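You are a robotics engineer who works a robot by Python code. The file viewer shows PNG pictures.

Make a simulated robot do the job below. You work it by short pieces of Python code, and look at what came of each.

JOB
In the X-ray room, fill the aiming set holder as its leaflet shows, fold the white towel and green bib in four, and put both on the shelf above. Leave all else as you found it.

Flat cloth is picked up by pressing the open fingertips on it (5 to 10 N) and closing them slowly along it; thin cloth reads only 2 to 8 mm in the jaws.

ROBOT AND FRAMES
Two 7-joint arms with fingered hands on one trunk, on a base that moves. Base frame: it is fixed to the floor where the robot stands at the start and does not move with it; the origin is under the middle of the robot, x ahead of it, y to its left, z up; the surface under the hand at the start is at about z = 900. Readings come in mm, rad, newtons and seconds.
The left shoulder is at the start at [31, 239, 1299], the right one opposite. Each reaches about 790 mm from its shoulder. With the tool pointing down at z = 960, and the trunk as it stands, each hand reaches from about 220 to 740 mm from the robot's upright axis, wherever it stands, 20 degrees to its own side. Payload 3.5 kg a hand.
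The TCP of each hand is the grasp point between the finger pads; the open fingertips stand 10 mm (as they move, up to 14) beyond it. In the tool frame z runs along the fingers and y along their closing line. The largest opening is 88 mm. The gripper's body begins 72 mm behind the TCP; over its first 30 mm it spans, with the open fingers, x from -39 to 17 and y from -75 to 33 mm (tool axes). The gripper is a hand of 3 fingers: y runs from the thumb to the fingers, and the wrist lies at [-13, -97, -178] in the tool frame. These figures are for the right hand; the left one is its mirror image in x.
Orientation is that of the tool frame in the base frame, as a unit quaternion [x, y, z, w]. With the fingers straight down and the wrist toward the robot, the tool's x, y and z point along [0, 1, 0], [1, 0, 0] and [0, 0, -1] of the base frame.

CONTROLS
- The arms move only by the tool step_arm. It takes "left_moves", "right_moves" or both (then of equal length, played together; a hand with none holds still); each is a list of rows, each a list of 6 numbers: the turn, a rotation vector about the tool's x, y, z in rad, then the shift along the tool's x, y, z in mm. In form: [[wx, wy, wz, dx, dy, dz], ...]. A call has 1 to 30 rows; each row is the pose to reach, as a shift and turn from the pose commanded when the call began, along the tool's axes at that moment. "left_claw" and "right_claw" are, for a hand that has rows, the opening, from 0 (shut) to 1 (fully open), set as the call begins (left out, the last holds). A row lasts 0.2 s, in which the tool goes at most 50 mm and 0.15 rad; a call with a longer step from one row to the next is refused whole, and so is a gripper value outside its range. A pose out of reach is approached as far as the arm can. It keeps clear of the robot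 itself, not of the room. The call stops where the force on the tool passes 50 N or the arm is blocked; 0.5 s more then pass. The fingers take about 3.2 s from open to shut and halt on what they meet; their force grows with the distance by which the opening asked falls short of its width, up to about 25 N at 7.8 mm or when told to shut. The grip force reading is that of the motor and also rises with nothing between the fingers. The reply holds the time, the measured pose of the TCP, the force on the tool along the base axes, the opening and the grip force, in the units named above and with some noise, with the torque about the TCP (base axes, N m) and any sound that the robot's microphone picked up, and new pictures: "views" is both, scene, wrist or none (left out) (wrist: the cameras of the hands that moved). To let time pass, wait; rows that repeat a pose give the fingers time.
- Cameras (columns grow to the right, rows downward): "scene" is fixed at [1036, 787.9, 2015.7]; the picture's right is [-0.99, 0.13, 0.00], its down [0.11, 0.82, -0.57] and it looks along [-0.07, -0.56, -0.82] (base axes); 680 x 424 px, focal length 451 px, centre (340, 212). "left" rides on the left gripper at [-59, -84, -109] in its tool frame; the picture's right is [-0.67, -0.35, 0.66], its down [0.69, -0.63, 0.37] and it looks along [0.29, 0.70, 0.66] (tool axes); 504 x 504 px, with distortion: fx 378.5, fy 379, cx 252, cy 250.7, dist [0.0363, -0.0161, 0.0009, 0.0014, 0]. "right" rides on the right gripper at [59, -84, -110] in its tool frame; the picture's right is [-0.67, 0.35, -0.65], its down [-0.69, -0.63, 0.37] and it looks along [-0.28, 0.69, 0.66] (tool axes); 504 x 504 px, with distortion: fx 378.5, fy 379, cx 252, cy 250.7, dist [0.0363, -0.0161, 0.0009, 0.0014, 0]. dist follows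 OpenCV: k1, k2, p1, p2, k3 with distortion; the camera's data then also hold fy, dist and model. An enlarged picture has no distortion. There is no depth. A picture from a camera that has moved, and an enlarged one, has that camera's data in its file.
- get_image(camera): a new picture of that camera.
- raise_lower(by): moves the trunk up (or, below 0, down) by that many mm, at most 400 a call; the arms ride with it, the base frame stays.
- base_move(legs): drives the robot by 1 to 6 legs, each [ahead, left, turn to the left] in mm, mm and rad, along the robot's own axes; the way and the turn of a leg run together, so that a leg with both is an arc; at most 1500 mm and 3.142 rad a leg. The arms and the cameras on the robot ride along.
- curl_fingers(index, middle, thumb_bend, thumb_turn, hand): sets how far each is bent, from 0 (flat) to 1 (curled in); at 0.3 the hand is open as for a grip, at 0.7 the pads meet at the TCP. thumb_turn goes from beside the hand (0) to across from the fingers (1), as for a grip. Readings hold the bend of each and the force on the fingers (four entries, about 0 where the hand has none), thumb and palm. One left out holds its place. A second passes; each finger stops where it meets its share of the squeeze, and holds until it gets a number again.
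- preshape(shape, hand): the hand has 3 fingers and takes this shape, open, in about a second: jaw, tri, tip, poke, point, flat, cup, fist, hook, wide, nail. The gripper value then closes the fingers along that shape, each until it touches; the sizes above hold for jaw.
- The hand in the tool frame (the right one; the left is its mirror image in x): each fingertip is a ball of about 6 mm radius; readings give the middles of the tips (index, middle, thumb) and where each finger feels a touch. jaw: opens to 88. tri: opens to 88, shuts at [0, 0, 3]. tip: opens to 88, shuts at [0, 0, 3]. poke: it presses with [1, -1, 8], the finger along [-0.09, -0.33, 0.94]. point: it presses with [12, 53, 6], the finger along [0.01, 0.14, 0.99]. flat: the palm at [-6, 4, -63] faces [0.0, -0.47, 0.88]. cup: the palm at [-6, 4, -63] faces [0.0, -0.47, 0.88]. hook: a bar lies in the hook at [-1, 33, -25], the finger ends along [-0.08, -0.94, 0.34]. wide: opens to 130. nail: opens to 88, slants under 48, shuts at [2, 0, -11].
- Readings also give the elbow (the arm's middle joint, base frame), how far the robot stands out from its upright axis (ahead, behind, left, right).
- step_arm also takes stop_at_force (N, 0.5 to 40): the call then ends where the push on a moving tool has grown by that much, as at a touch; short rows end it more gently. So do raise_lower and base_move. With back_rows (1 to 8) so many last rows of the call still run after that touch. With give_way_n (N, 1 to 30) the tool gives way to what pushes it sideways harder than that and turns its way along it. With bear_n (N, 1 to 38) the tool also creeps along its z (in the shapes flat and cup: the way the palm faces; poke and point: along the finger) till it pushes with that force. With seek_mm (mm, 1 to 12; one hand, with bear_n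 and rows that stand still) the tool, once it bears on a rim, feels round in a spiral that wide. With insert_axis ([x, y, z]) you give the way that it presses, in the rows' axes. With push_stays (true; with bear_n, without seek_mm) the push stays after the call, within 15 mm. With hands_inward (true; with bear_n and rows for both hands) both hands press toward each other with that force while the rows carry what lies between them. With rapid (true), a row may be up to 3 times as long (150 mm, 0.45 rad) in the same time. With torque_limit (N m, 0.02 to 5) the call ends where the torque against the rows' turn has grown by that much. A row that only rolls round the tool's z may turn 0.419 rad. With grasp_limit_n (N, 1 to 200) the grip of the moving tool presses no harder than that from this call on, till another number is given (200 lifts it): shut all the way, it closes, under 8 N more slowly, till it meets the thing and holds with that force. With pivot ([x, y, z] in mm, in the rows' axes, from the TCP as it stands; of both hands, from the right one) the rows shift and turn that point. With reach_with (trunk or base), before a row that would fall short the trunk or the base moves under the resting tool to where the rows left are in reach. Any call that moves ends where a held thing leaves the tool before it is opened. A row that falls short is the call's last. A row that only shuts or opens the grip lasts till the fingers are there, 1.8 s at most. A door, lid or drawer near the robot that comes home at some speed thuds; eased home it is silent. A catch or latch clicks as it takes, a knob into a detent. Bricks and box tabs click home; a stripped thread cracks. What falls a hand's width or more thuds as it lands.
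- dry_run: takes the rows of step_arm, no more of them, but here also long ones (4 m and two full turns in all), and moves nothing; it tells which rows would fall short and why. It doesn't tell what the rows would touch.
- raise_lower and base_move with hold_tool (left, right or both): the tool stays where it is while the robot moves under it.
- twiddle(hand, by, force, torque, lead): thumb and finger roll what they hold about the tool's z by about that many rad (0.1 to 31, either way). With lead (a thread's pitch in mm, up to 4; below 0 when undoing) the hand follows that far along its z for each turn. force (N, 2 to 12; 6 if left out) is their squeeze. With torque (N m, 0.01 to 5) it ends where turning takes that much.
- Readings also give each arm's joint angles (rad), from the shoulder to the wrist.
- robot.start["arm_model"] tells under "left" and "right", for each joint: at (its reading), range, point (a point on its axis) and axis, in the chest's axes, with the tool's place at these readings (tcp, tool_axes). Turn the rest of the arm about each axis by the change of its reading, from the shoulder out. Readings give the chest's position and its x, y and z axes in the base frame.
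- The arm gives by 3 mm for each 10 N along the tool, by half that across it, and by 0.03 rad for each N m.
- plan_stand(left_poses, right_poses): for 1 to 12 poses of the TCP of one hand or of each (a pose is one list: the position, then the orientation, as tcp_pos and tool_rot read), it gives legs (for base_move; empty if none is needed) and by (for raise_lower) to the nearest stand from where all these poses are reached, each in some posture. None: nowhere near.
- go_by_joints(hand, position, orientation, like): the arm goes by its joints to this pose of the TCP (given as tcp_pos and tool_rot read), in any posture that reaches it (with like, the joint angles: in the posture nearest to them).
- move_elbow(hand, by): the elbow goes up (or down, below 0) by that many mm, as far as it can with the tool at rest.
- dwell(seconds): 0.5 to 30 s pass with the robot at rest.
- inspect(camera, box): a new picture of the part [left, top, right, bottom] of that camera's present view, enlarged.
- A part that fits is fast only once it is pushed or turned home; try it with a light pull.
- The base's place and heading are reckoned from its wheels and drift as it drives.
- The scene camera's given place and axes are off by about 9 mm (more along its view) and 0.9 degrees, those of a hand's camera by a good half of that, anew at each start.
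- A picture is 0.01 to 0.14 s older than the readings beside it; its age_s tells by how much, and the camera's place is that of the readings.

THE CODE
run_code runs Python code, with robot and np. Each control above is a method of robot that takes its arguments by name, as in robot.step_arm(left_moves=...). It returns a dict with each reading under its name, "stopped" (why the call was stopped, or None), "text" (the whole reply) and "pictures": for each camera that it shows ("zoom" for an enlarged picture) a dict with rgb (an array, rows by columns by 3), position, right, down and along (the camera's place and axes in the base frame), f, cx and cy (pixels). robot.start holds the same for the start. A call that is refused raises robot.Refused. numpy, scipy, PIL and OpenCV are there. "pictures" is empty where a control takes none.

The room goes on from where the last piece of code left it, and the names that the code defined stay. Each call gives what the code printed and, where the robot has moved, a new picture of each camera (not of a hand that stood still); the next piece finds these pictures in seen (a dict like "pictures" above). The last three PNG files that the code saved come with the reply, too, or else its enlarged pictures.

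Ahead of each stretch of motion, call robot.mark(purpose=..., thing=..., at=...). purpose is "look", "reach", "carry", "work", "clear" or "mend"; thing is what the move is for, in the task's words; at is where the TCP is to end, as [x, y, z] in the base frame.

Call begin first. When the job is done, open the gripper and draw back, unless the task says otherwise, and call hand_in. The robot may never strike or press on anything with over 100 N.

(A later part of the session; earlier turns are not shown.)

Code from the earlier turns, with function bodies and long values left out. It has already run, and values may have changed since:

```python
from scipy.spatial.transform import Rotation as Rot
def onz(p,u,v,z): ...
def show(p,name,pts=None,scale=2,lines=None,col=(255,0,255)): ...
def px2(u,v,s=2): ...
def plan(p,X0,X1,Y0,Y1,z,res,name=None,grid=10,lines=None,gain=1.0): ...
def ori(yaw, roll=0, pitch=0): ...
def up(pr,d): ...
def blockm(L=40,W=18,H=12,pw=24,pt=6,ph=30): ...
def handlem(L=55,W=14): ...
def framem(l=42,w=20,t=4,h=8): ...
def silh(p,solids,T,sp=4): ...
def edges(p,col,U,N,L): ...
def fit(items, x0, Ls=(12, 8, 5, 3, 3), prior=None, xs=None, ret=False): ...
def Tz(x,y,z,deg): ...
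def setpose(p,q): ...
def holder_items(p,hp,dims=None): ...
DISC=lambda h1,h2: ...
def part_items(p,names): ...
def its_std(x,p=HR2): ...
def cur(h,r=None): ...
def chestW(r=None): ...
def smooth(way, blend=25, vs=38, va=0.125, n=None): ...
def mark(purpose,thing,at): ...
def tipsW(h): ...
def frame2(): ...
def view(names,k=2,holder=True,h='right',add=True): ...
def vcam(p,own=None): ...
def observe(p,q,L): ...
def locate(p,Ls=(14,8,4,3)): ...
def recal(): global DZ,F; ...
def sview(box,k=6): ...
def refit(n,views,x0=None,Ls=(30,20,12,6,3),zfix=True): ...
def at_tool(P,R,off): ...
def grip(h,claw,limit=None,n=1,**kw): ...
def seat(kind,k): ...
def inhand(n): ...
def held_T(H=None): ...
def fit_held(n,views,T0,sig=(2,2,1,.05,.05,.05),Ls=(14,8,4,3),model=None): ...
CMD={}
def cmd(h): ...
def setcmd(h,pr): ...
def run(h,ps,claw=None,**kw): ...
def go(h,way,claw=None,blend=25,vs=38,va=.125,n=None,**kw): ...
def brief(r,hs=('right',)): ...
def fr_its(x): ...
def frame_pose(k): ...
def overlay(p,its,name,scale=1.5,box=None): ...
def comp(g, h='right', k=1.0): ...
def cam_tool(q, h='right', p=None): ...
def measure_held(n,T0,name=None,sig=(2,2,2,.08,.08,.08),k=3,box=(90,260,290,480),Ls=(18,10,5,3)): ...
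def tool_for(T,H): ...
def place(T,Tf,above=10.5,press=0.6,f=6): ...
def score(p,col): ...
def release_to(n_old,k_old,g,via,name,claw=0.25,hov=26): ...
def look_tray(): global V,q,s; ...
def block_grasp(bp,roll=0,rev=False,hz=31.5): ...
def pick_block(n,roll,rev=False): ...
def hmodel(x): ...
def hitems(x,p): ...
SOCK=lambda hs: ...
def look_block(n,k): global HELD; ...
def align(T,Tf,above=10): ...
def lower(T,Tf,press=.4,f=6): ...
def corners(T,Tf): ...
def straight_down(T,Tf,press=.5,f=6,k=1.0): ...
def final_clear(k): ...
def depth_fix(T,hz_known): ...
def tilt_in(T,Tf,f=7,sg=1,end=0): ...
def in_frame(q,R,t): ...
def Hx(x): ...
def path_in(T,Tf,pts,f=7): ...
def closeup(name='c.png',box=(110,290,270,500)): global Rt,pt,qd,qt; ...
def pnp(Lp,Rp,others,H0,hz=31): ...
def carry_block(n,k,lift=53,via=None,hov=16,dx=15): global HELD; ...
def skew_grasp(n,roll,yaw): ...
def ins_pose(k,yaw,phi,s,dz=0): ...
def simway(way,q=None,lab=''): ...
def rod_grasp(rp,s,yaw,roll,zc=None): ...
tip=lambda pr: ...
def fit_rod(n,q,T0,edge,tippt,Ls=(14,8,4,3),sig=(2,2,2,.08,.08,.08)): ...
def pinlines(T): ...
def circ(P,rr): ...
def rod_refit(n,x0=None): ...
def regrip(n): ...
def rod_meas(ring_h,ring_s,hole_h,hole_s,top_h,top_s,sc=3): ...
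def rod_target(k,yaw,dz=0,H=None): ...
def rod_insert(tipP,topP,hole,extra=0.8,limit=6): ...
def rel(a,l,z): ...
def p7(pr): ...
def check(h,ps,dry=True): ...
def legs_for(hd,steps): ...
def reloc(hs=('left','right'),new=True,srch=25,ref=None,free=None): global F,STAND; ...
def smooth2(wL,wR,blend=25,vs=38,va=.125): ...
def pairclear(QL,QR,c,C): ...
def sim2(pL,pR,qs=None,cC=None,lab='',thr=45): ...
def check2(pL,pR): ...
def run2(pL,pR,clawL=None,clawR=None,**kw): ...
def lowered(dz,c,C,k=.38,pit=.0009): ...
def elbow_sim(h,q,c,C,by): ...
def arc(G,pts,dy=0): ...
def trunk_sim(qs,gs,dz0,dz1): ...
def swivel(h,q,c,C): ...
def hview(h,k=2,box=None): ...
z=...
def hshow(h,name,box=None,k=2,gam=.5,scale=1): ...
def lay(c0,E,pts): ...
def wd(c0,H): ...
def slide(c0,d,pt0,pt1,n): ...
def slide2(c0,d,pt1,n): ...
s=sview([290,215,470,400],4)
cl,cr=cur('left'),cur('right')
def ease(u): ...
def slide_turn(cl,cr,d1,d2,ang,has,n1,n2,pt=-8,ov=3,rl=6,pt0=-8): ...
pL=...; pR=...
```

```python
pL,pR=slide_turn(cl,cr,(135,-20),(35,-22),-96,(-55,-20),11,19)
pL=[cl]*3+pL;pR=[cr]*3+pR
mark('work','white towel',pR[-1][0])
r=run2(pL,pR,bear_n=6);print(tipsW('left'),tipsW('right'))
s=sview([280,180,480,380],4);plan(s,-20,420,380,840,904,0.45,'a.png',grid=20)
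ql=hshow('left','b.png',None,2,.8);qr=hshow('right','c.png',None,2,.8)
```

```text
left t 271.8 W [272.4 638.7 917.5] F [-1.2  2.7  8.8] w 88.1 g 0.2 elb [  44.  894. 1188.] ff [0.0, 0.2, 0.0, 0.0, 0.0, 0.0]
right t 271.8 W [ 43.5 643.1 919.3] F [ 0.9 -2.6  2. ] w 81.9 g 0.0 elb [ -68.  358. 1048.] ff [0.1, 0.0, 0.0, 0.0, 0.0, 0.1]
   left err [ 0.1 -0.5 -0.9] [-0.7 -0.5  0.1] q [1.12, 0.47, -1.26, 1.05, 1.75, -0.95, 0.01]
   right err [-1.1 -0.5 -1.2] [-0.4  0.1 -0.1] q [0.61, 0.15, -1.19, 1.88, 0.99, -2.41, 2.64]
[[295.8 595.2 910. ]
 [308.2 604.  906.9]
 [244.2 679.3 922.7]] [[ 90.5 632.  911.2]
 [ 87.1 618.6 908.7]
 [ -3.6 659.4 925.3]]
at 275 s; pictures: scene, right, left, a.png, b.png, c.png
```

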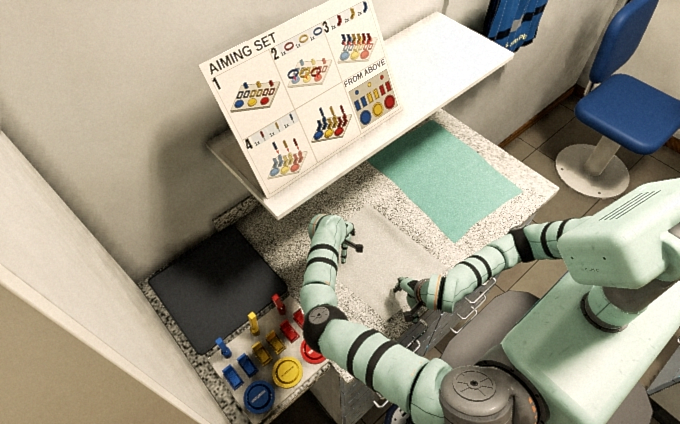

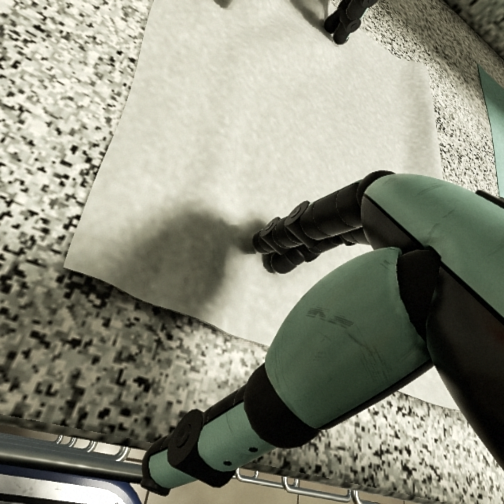

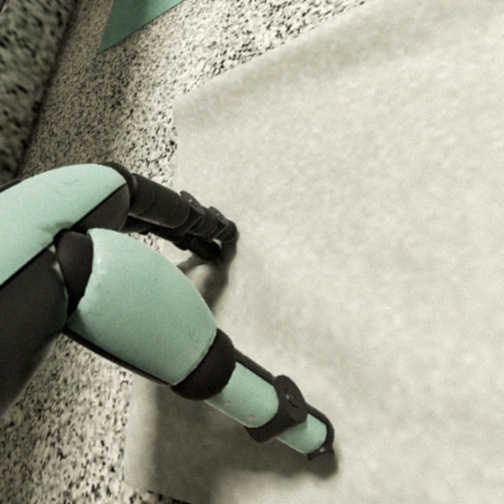

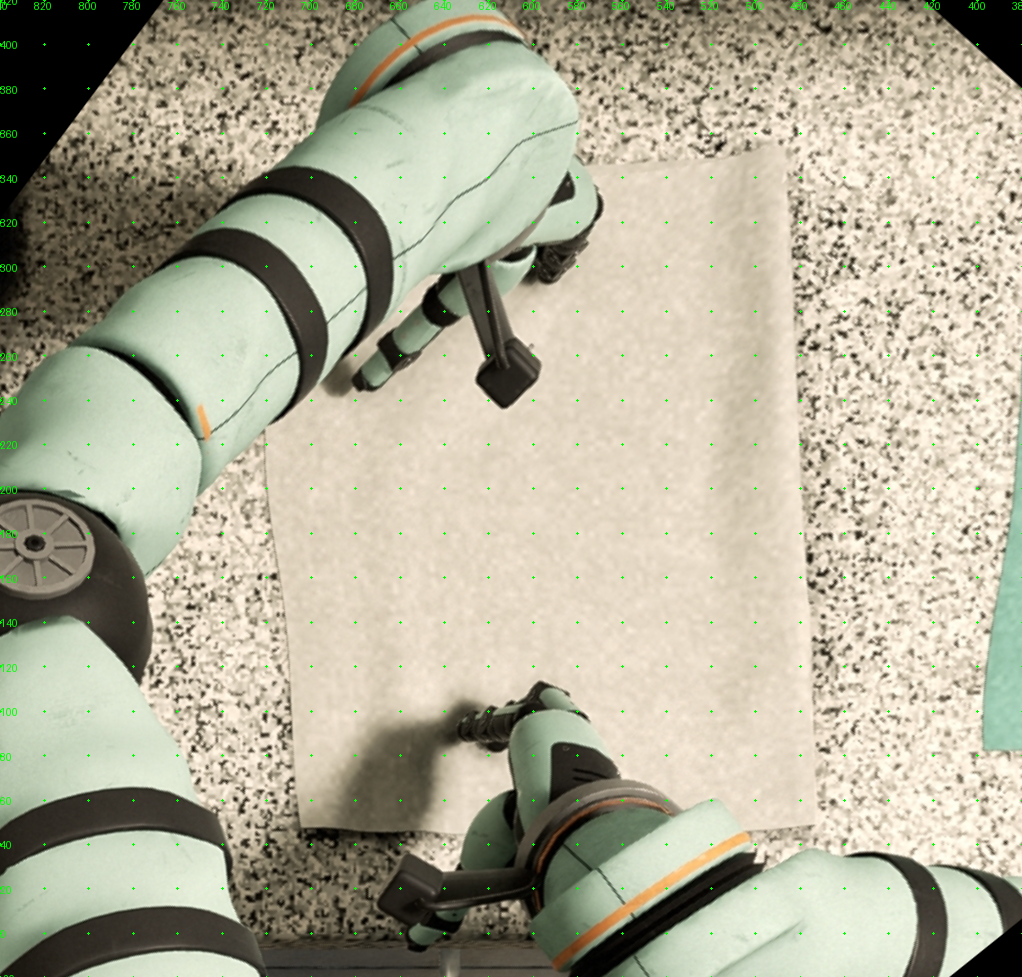

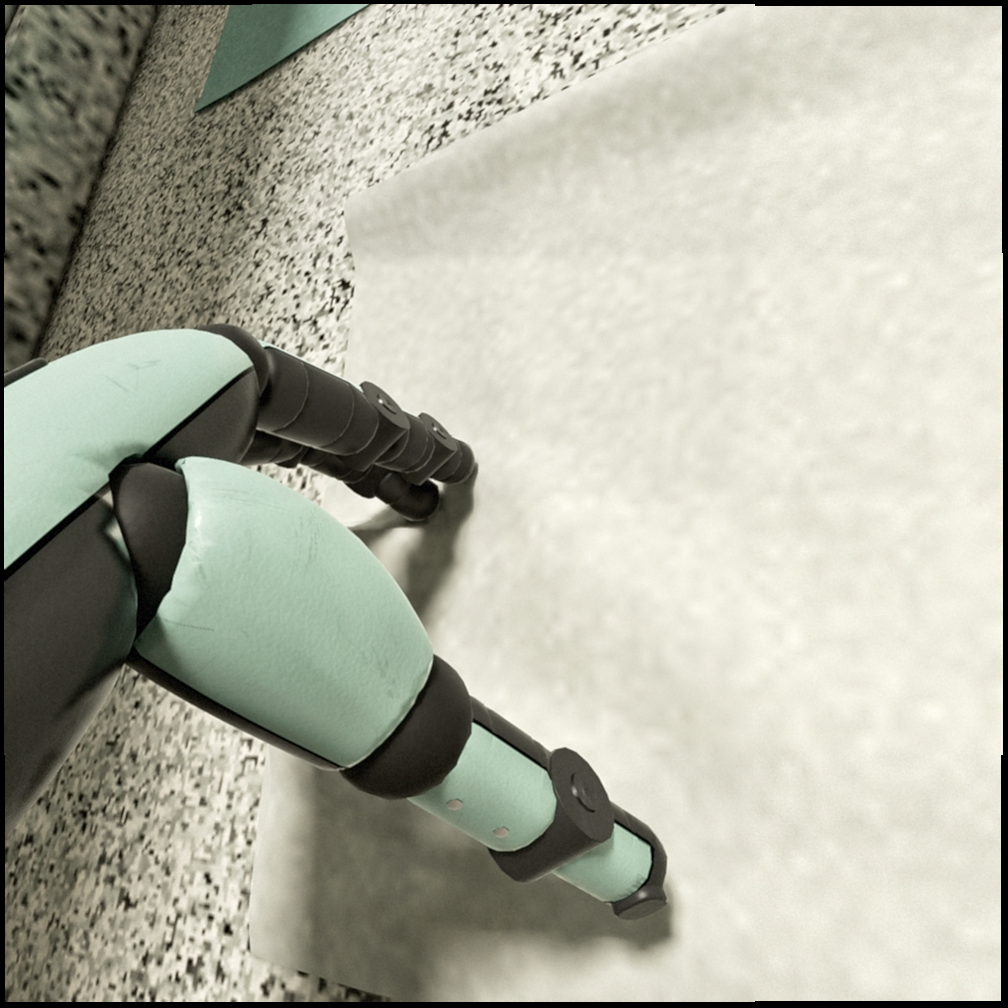

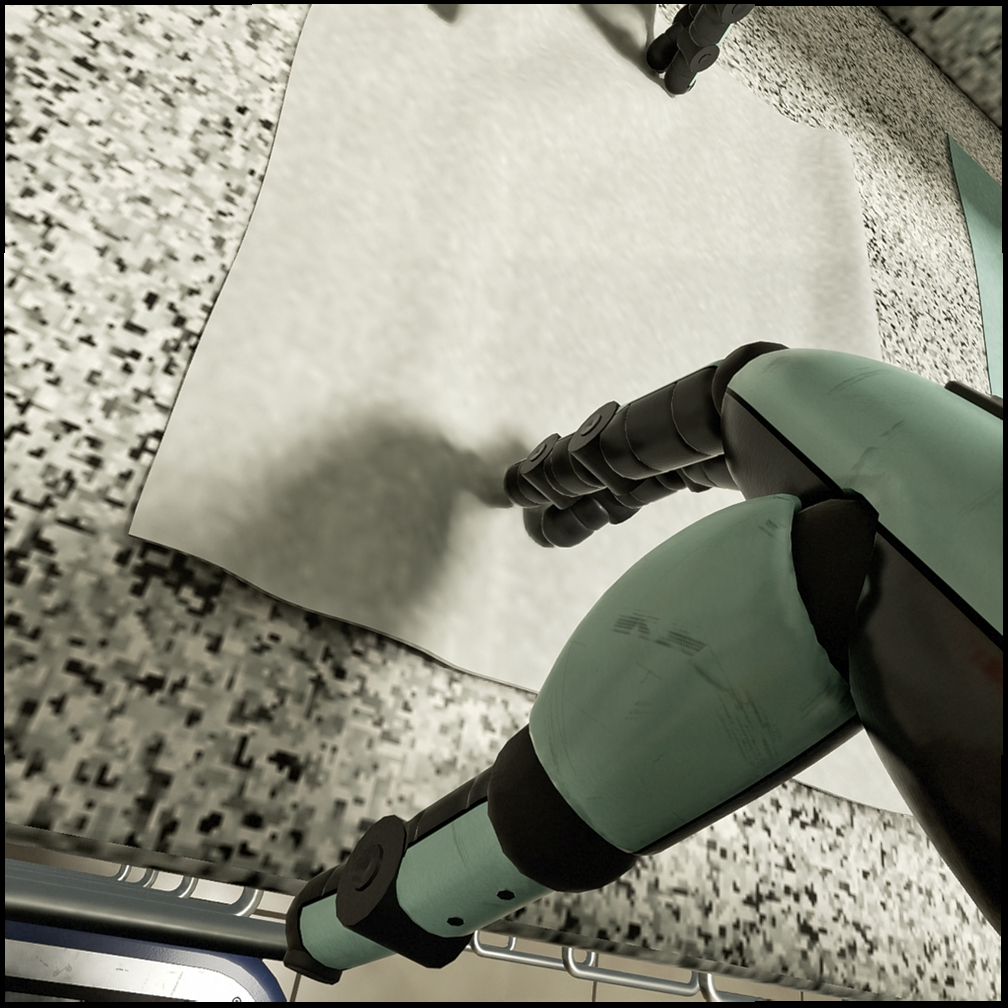

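```python
cl,cr=cur('left'),cur('right')
HL=(np.array([322,688,938.]),ori(-5));HR=(np.array([332,512,938.]),ori(11))
pL,pR=smooth2([cl,up(cl,28),(np.array([305,690,950.]),ori(-20)),HL],[cr,up(cr,30),(np.array([170,520,955.]),ori(0)),HR],22,34)
m=check2(pL,pR);print(len(pL))
if m>15:
    mark('reach','white towel',HR[0]-[0,0,27])
    r=run2(pL,pR,0.32,0.32)
    ql,qr=hview('left',3),hview('right',3)
    plan(ql,240,420,560,780,904,0.22,'b.png',grid=20,gain=1.0);plan(qr,240,420,440,660,904,0.22,'c.png',grid=20,gain=1.0)
    s=sview([280,180,480,380],4);plan(s,-20,420,380,840,904,0.45,'a.png',grid=20)
```

```text
left err 0.1 {'shelf': (31, 3, 1)} margins [1.8  0.87 1.21 1.01 1.1  1.77 1.58] elbow [  43.  914. 1199.]
 right err 0.4 {} margins [1.76 0.54 1.4  0.59 1.78 0.35 0.36] elbow [  31.  293. 1176.]
 pair 29
dry: ['every row is in reach']
13
left t 280.2 W [321.2 687.  933.9] F [-0.8  1.  -1.3] w 28.1 g 0.0 elb [  43.  914. 1195.] ff [0.0, 0.0, 0.0, 0.1, 0.0, 0.0]
right t 280.2 W [333.2 512.5 936.9] F [ 0.3 -3.2  1.9] w 27.4 g 0.0 elb [  30.  289. 1172.] ff [0.1, 0.1, 0.0, 0.1, 0.1, 0.0]
   left err [-0.8 -1.  -4.1] [ 0.8  0.7 -0.2] q [1.13, 0.54, -1.3, 1.26, 0.99, -1.13, 1.42]
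   right err [ 1.2  0.5 -1.1] [ 0.3 -0.4 -0.3] q [1.04, 0.49, -1.12, 1.19, 0.96, -1.09, 1.14]
at 280 s; pictures: scene, right, left, b.png, c.png, a.png
```

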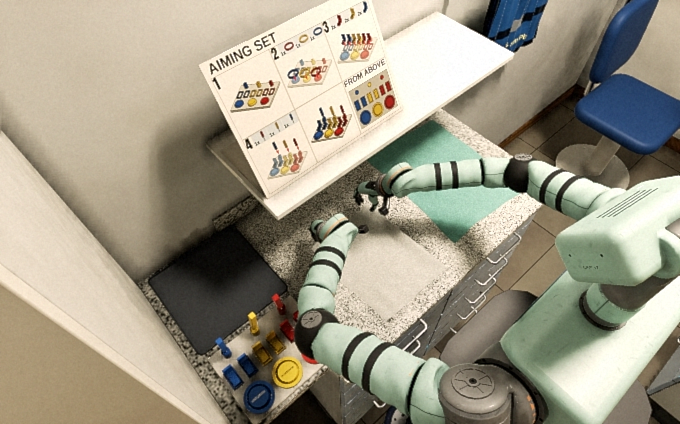

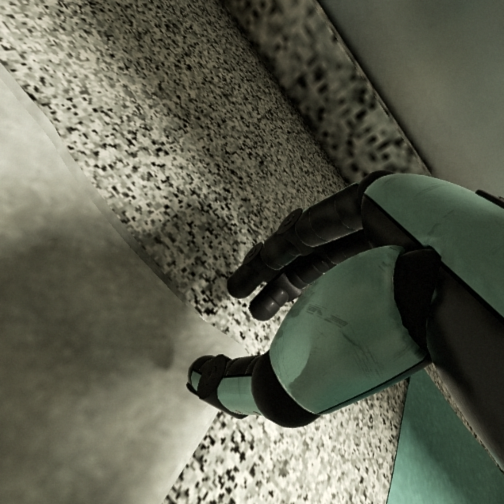

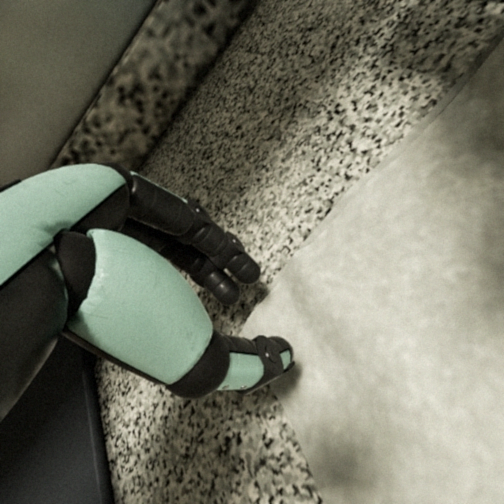

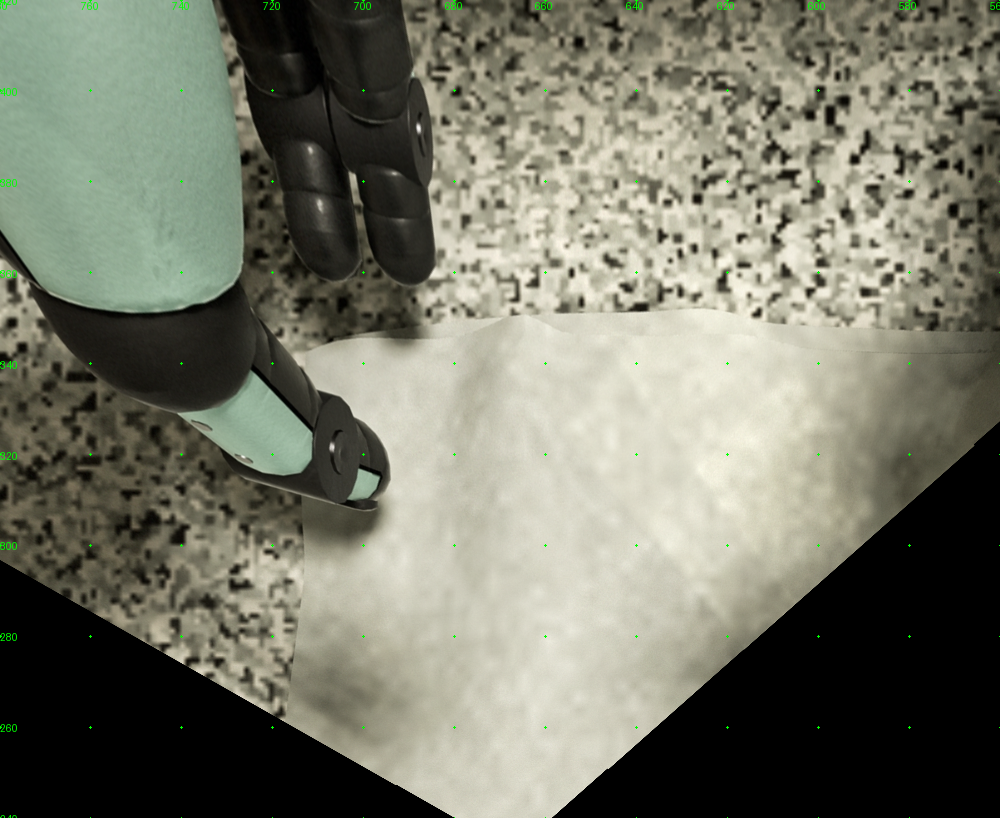

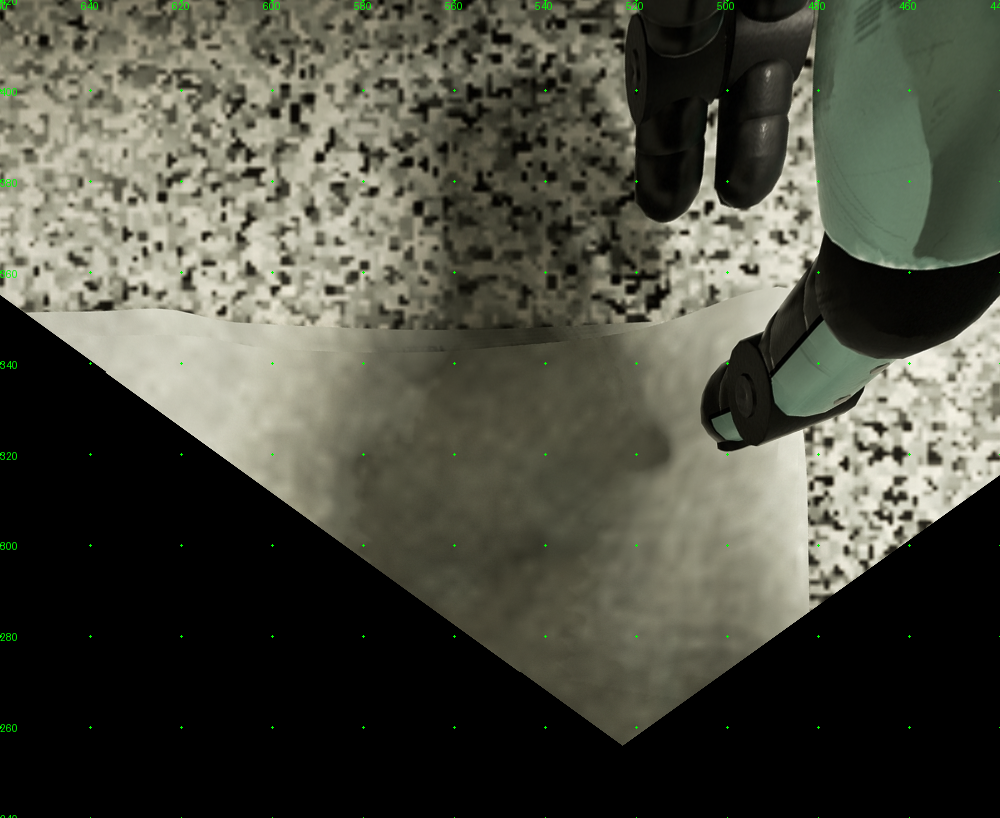

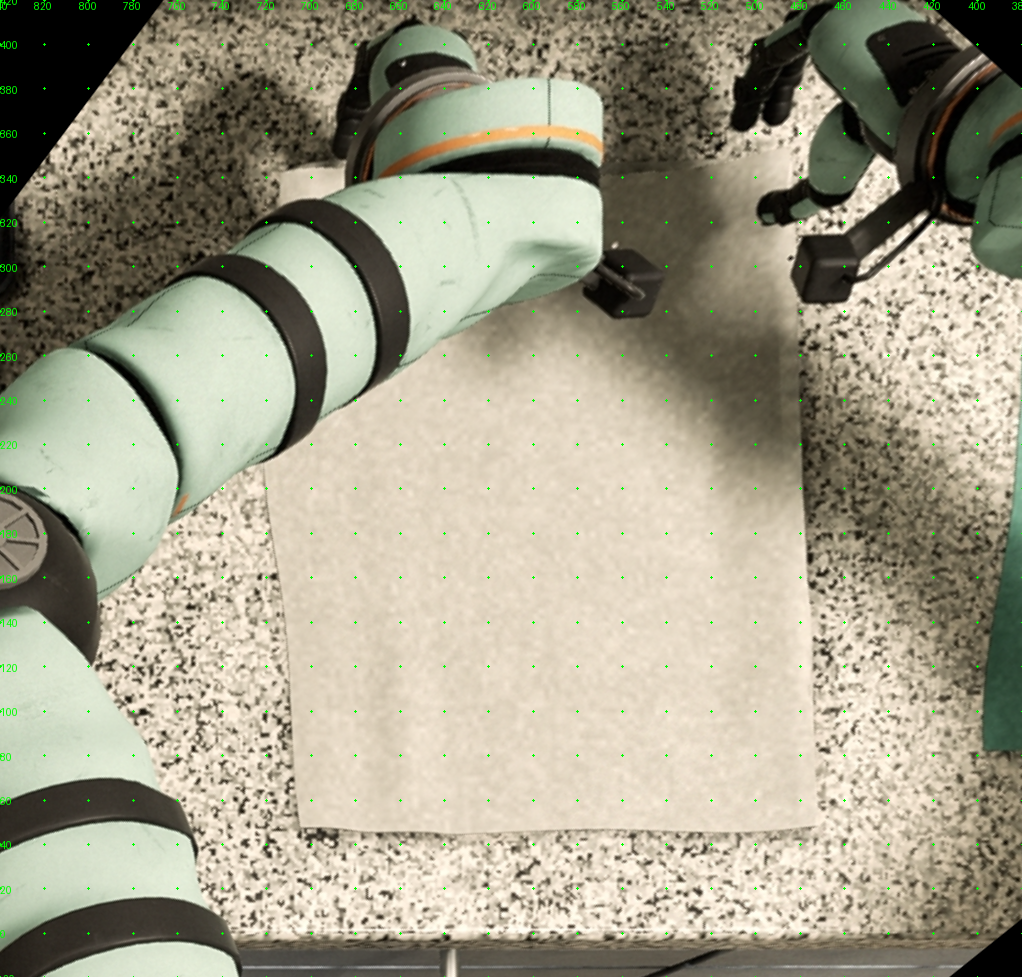

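```python
def pinch2(GL,GR,limit=200,n=7,force=7):
    pL,pR=smooth2([cmd('left'),up(GL,6)],[cmd('right'),up(GR,6)],0,14)
    pL,pR=[comp(p_,'left',.7) for p_ in pL],[comp(p_,'right',.7) for p_ in pR]
    r=run2(pL,pR);assert not r['stopped']
    r=robot.step_arm(left_moves=z*5,right_moves=z*5,bear_n=force);brief(r,('left','right'));CMD.clear();print(tipsW('left'),tipsW('right'))
    return r
def close2(n=7,force=7):
    r=robot.step_arm(left_moves=z*n,right_moves=z*n,left_claw=0.,right_claw=0.,bear_n=force,grasp_limit_n=200);brief(r,('left','right'));CMD.clear();print(tipsW('left'),tipsW('right'));return r
GL=(np.array([331,686,910.]),ori(-4));GR=(np.array([332,508,910.]),ori(10))
r=pinch2(GL,GR)
mark('work','white towel',GR[0])
r=close2()
ql=hshow('left','a.png',[130,180,450,480],3,.7);qr=hshow('right','b.png',[60,180,380,480],3,.7)
```

```text
left t 281.5 W [330.6 686.1 916.5] F [ 0.8  1.2 -0.8] w 28.1 g 0.1 elb [  41.  902. 1185.] ff [0.1, 0.0, 0.0, 0.0, 0.1, 0.0]
right t 281.5 W [331.9 507.9 916.2] F [ 0.8 -2.   1.6] w 27.4 g 0.2 elb [  27.  293. 1164.] ff [0.1, 0.1, 0.1, 0.0, 0.1, 0.0]
   left err [-0.4  0.1  0.5] [-0.  -0.1 -0. ] q [1.11, 0.49, -1.3, 1.17, 0.94, -1.07, 1.4]
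   right err [ 0.8  0.2 -0.6] [0.3 0.1 0.2] q [1.02, 0.47, -1.13, 1.14, 0.94, -1.04, 1.12]
left t 282.8 W [330.8 686.  910.7] F [-0.6 -0.6  8.9] w 27.5 g 0.0 elb [  41.  898. 1182.] ff [0.1, 0.0, 0.0, 0.0, 0.0, 0.0]
right t 282.8 W [331.2 507.9 911.2] F [ 1.  -1.6  4. ] w 27.5 g 0.0 elb [  26.  297. 1162.] ff [0.1, 0.0, 0.0, 0.0, 0.1, 0.0]
[[350.4 679.4 906.4]
 [351.1 693.8 907.8]
 [311.3 687.4 907.9]] [[349.5 515.7 908.4]
 [352.5 502.8 908. ]
 [310.3 504.  907.7]]
left t 285.7 W [330.6 686.1 910.9] F [0.9 0.2 6.7] w 0.0 g 25.4 elb [  40.  899. 1181.] ff [0.0, 0.0, 0.0, 0.0, 0.0, 0.1]
right t 285.7 W [331.5 508.3 911.9] F [ 0.6 -1.6  7. ] w 0.0 g 25.1 elb [  26.  297. 1162.] ff [0.0, 0.0, 0.0, 0.0, 0.0, 0.0]
[[331.7 681.  907.9]
 [331.1 695.8 908.5]
 [321.4 685.6 908.9]] [[335.1 514.8 908.5]
 [335.3 500.6 907.8]
 [324.  508.4 907.9]]
at 286 s; pictures: scene, right, left, a.png, b.png
```

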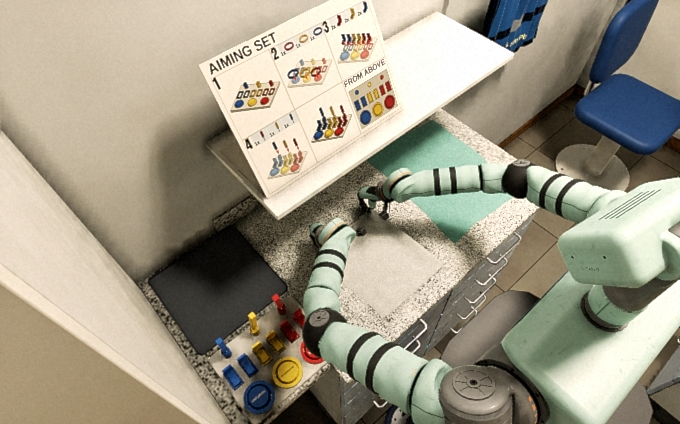

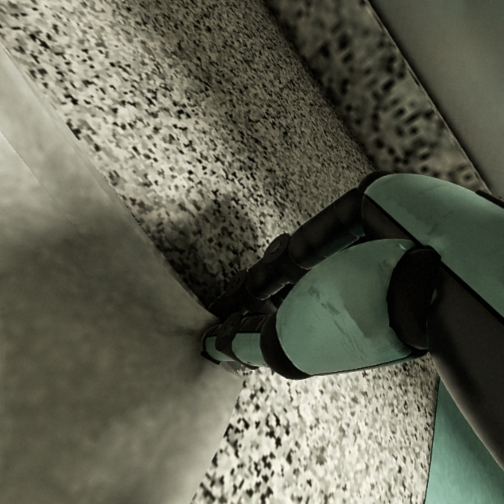

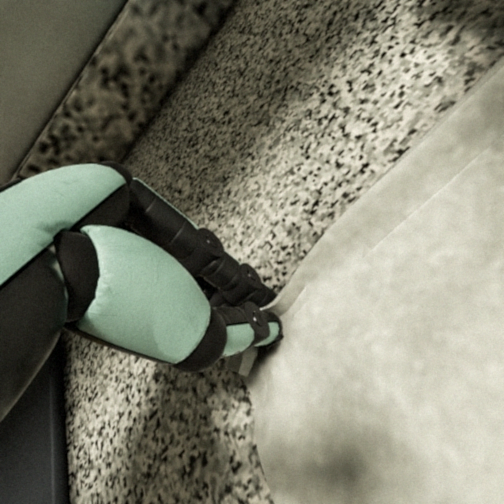

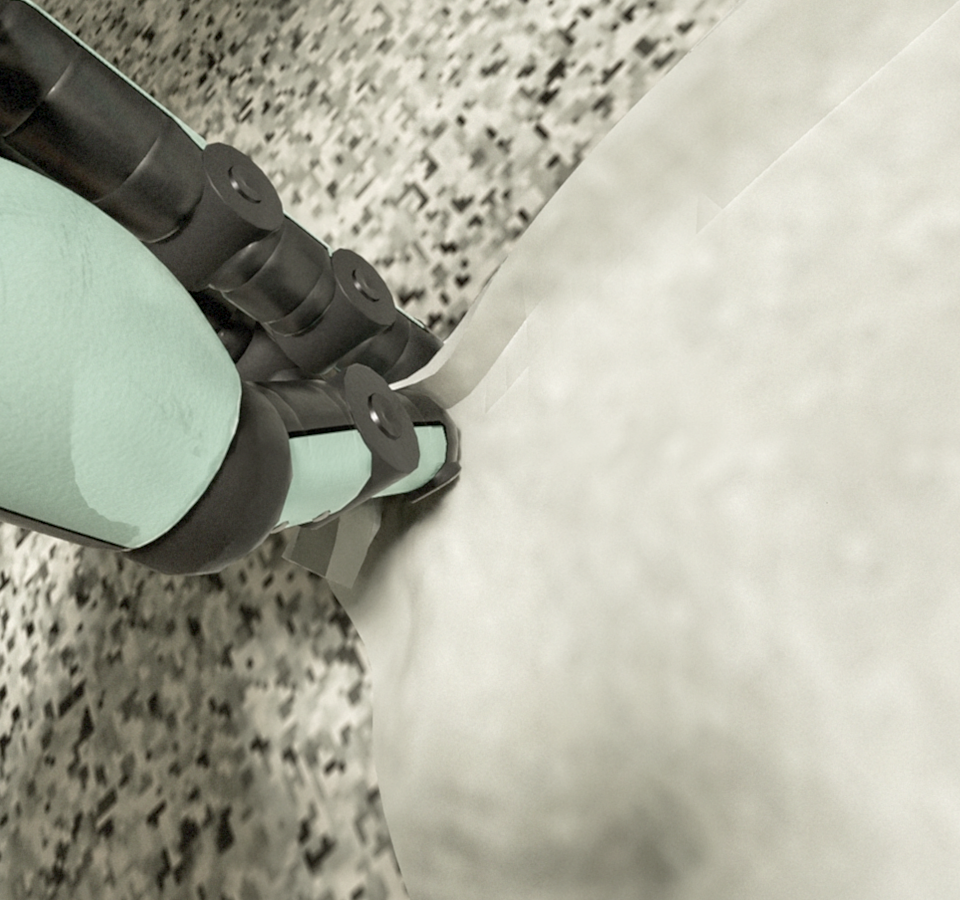

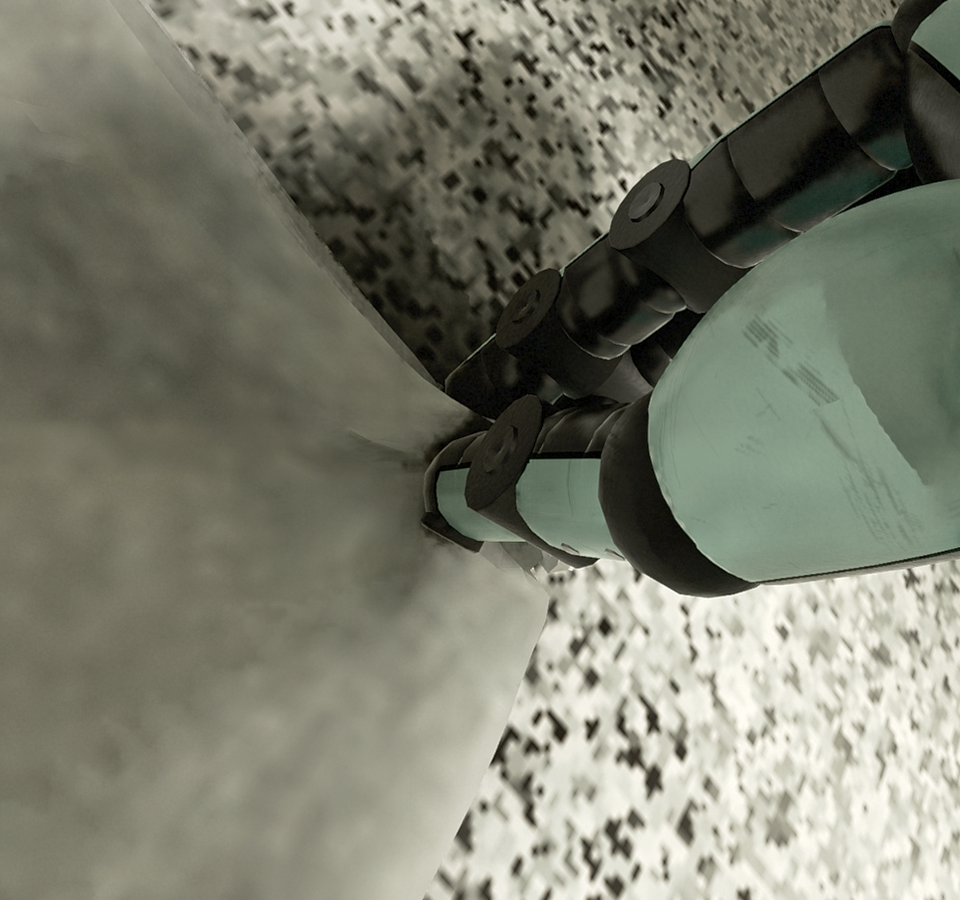

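```python
cl,cr=cur('left'),cur('right')
def fromcmd(c0,pts,yaw): return [c0]+[(c0[0]+[dx,dy,dz],ori(yaw,0,pt)) for dx,dy,dz,pt in pts]
A1=[(-8,0,24,2),(-50,-2,66,10)]
pL,pR=smooth2(fromcmd(cl,A1,-4),fromcmd(cr,A1,10),15,18)
if check2(pL,pR)>15:
    r=run2(pL,pR);CMD.clear()
    s=sview([280,150,480,350],5);show(s,'a.png',scale=1.2)
    ql=hshow('left','b.png',None,2,.8);qr=hshow('right','c.png',None,2,.8)
```

```text
left err 0.1 {} margins [1.87 0.89 1.26 0.92 1.94 1.53 1.26] elbow [  25.  955. 1191.]
 right err 0.1 {} margins [1.95 0.86 1.44 0.92 1.94 1.61 1.55] elbow [   0.  234. 1161.]
 pair 28
dry: ['every row is in reach']
left t 287.6 W [281.3 684.8 972.6] F [ 0.3 -0.8 -2.1] w 0.0 g 24.9 elb [  22.  956. 1185.] ff [0.0, 0.1, 0.0, 0.0, 0.0, 0.0]
right t 287.6 W [281.4 506.2 974.8] F [ 2.5 -1.  -0.8] w 0.0 g 24.8 elb [  -2.  234. 1156.] ff [0.0, 0.1, 0.1, 0.1, 0.0, 0.0]
   left err [ 0.7  0.7 -4.3] [-0.1  0.2  0.1] q [1.03, 0.67, -1.24, 1.66, 0.74, -1.35, 1.74]
   right err [-0.  -0.  -3.1] [-0.3  0.  -0.1] q [0.9, 0.65, -1.06, 1.66, 0.72, -1.28, 1.44]
at 288 s; pictures: scene, right, left, a.png, b.png, c.png
```

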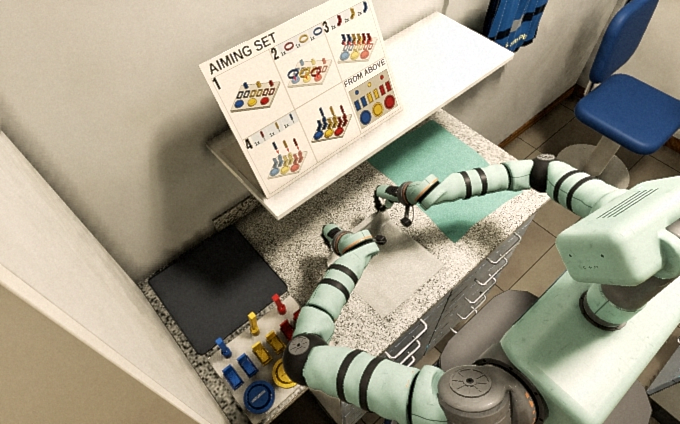

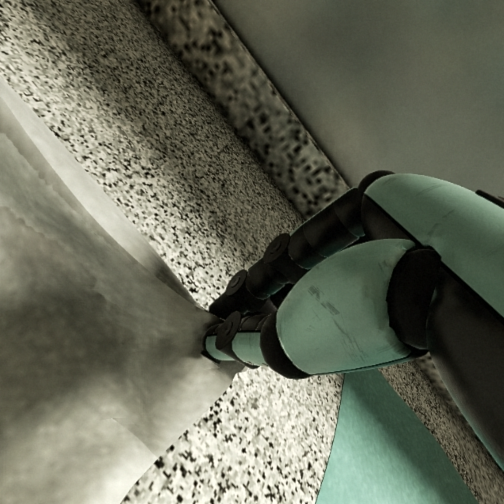

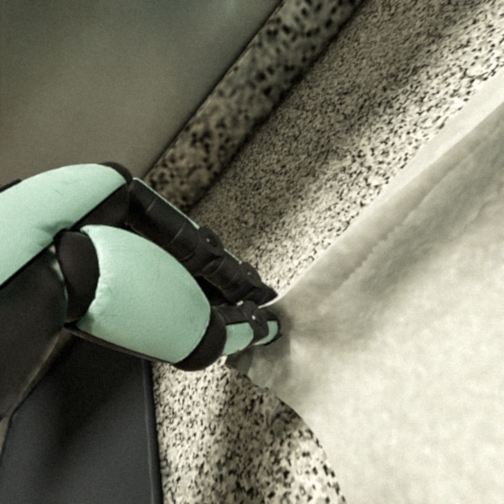

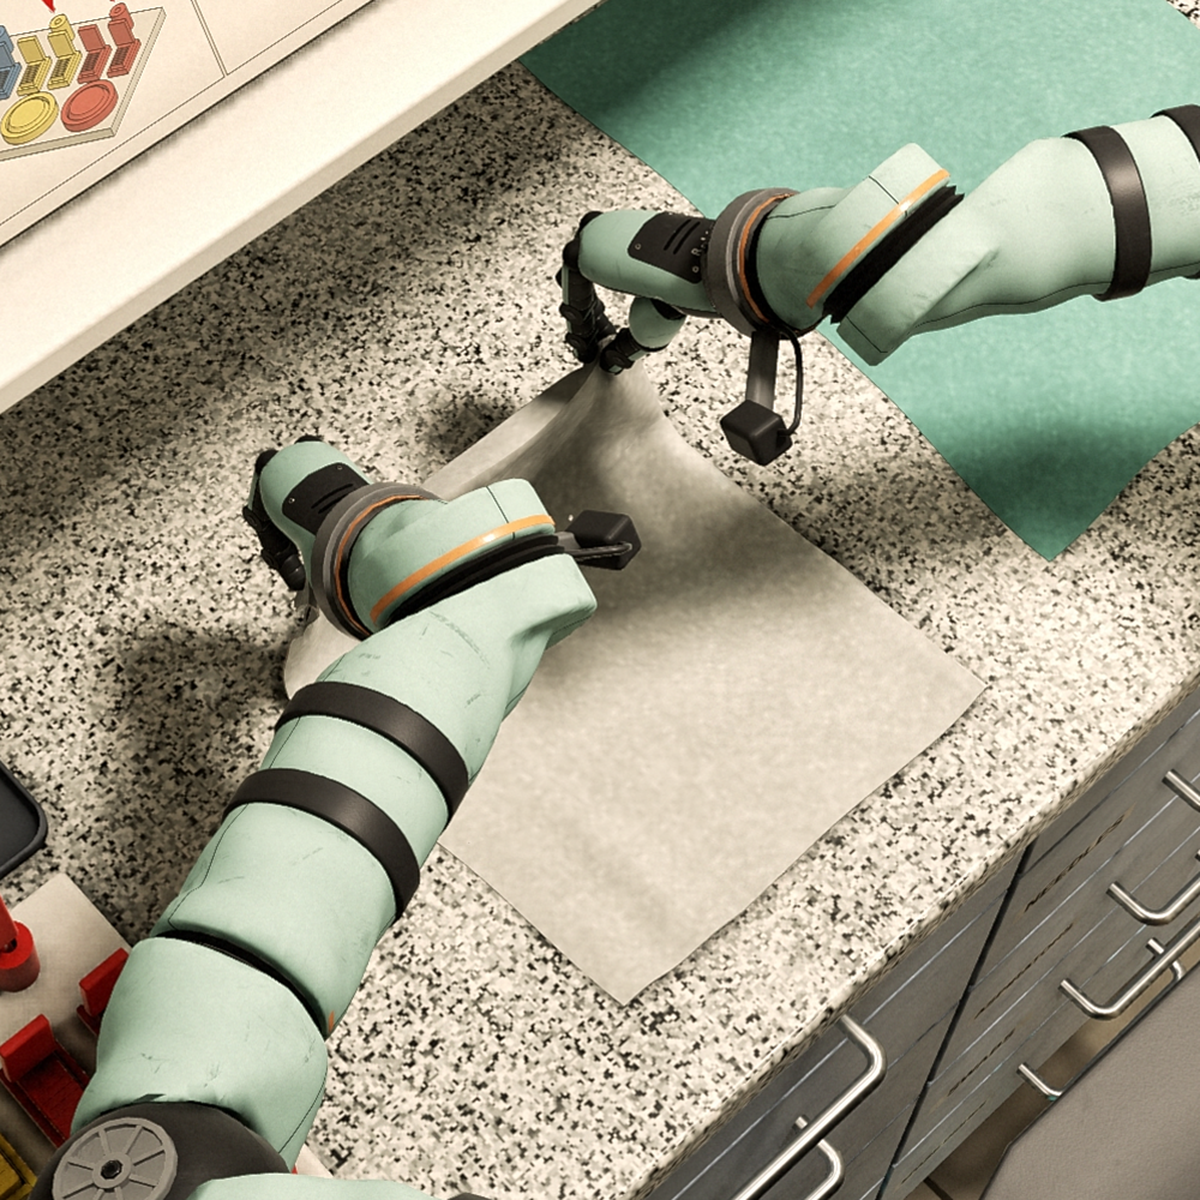

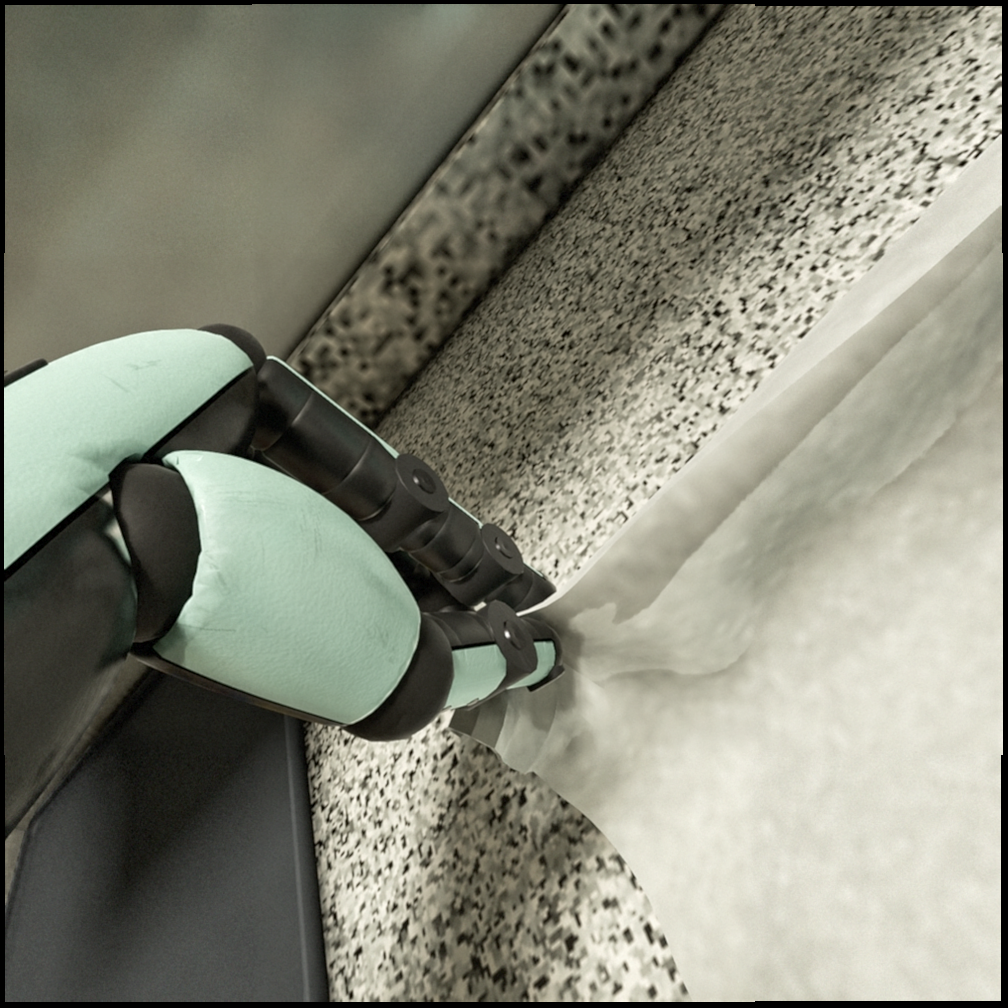

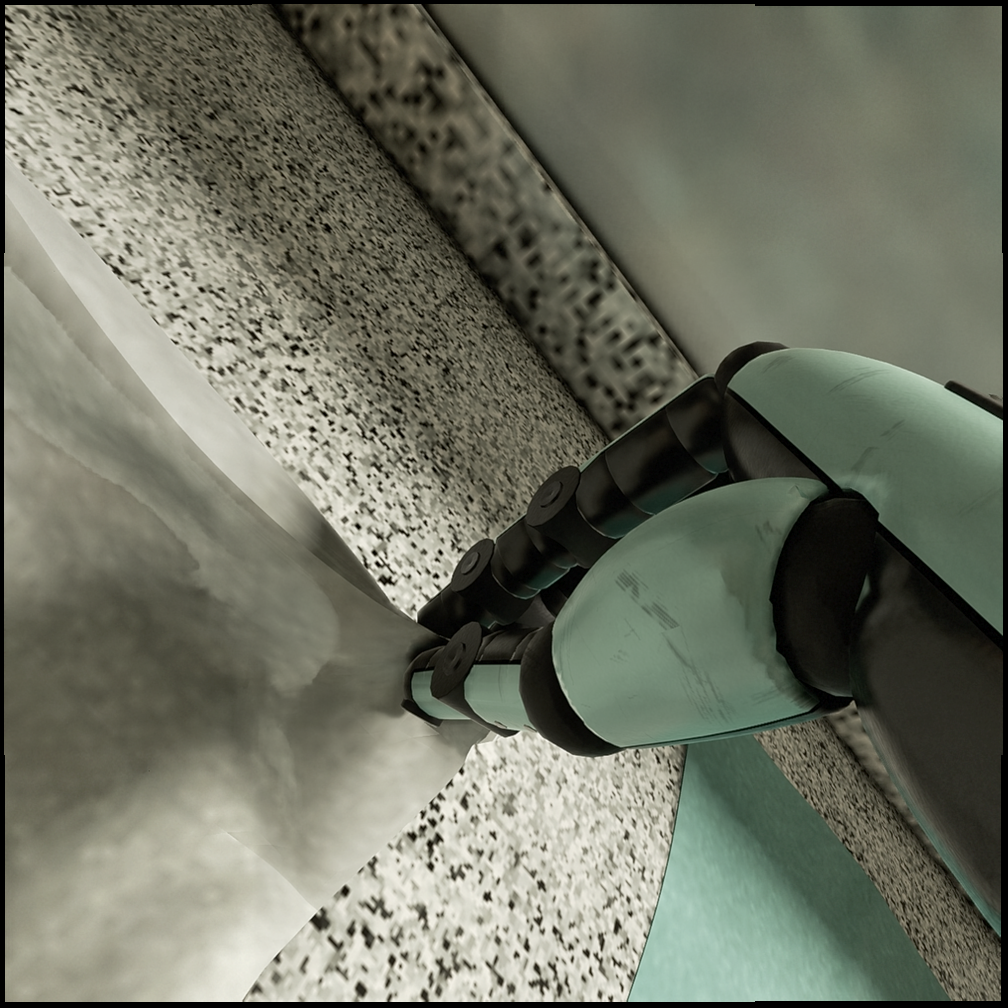

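```python
for uv in ((625,1005),(985,687),(790,870)): print(onz(s,*px2(*uv,1.2),904))
nl=onz(s,*px2(625,1005,1.2),904);nr=onz(s,*px2(985,687,1.2),904)
cl,cr=cur('left'),cur('right')
EL=(np.array([nl[0]+24,nl[1]-26.5,925.]),ori(-7,0,38));ER=(np.array([nr[0]+24,nr[1]+24,925.]),ori(7,0,38));print(EL[0],ER[0],np.linalg.norm(EL[0]-ER[0]),np.linalg.norm(cl[0]-cr[0]))
def lay(c0,E,pts,yaw):
    return [c0]+[(np.array([E[0][0]+dx,c0[0][1]+(E[0][1]-c0[0][1])*f,z_]),ori(yaw,0,pt)) for dx,z_,pt,f in pts]+[E]
pts=[(125,1030,24,.4),(28,942,38,1)]
pL,pR=smooth2(lay(cl,EL,pts,-6),lay(cr,ER,pts,8),28,22)
m=check2(pL,pR);print(len(pL));print(np.array([p_[0] for p_ in pL]).round().T)
if m>12 and abs(np.linalg.norm(EL[0]-ER[0])-181)<5:
    mark('work','white towel',ER[0])
    r=run2(pL,pR)
    s=sview([300,200,470,360],6);plan(s,0,260,440,740,906,0.28,'a.png',grid=20)
    ql=hshow('left','b.png',None,2,.8);qr=hshow('right','c.png',None,2,.8)
```

```text
[ 57.8 702.9 904. ]
[ 58.  471.3 904. ]
[ 54.3 604.5 904. ]
[ 81.8 676.4 925. ] [ 82.  495.3 925. ] 181.0970385870811 178.5208391196949
 left err 0.2 {'counter': (26, 9, 12)} margins [1.69 1.07 0.99 0.41 2.14 1.05 0.71] elbow [ -90.  990. 1078.]
 right err 0.3 {'counter': (26, 9, 12)} margins [1.45 1.06 1.24 0.39 2.17 1.33 0.96] elbow [-159.  185. 1063.]
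 pair 32
dry: ['every row is in reach']
13
[[ 276.  259.  242.  225.  204.  186.  170.  154.  138.  123.  106.   88.   82.]
 [ 684.  684.  683.  682.  681.  680.  679.  679.  678.  677.  676.  676.  676.]
 [ 977.  990. 1003. 1016. 1021. 1011.  997.  982.  968.  954.  940.  929.  925.]]
left t 290.8 W [ 81.3 676.2 923.8] F [ 1.  -2.6 -0.7] w 0.0 g 24.9 elb [ -88.  988. 1079.] ff [0.1, 0.0, 0.0, 0.0, 0.0, 0.1]
right t 290.8 W [ 81.5 495.7 924.4] F [ 3.5 -0.  -0.4] w 0.0 g 25.4 elb [-158.  184. 1064.] ff [0.0, 0.0, 0.1, 0.0, 0.0, 0.0]
   left err [-0.5 -0.2 -1.2] [-0.1 -0.4  0.1] q [0.55, 0.66, -1.59, 2.09, -0.24, -1.83, 2.31]
   right err [-0.4  0.4 -0.6] [0.2 0.1 0.3] q [0.31, 0.73, -1.33, 2.13, -0.46, -1.51, 2.05]
at 291 s; pictures: scene, right, left, a.png, b.png, c.png
```

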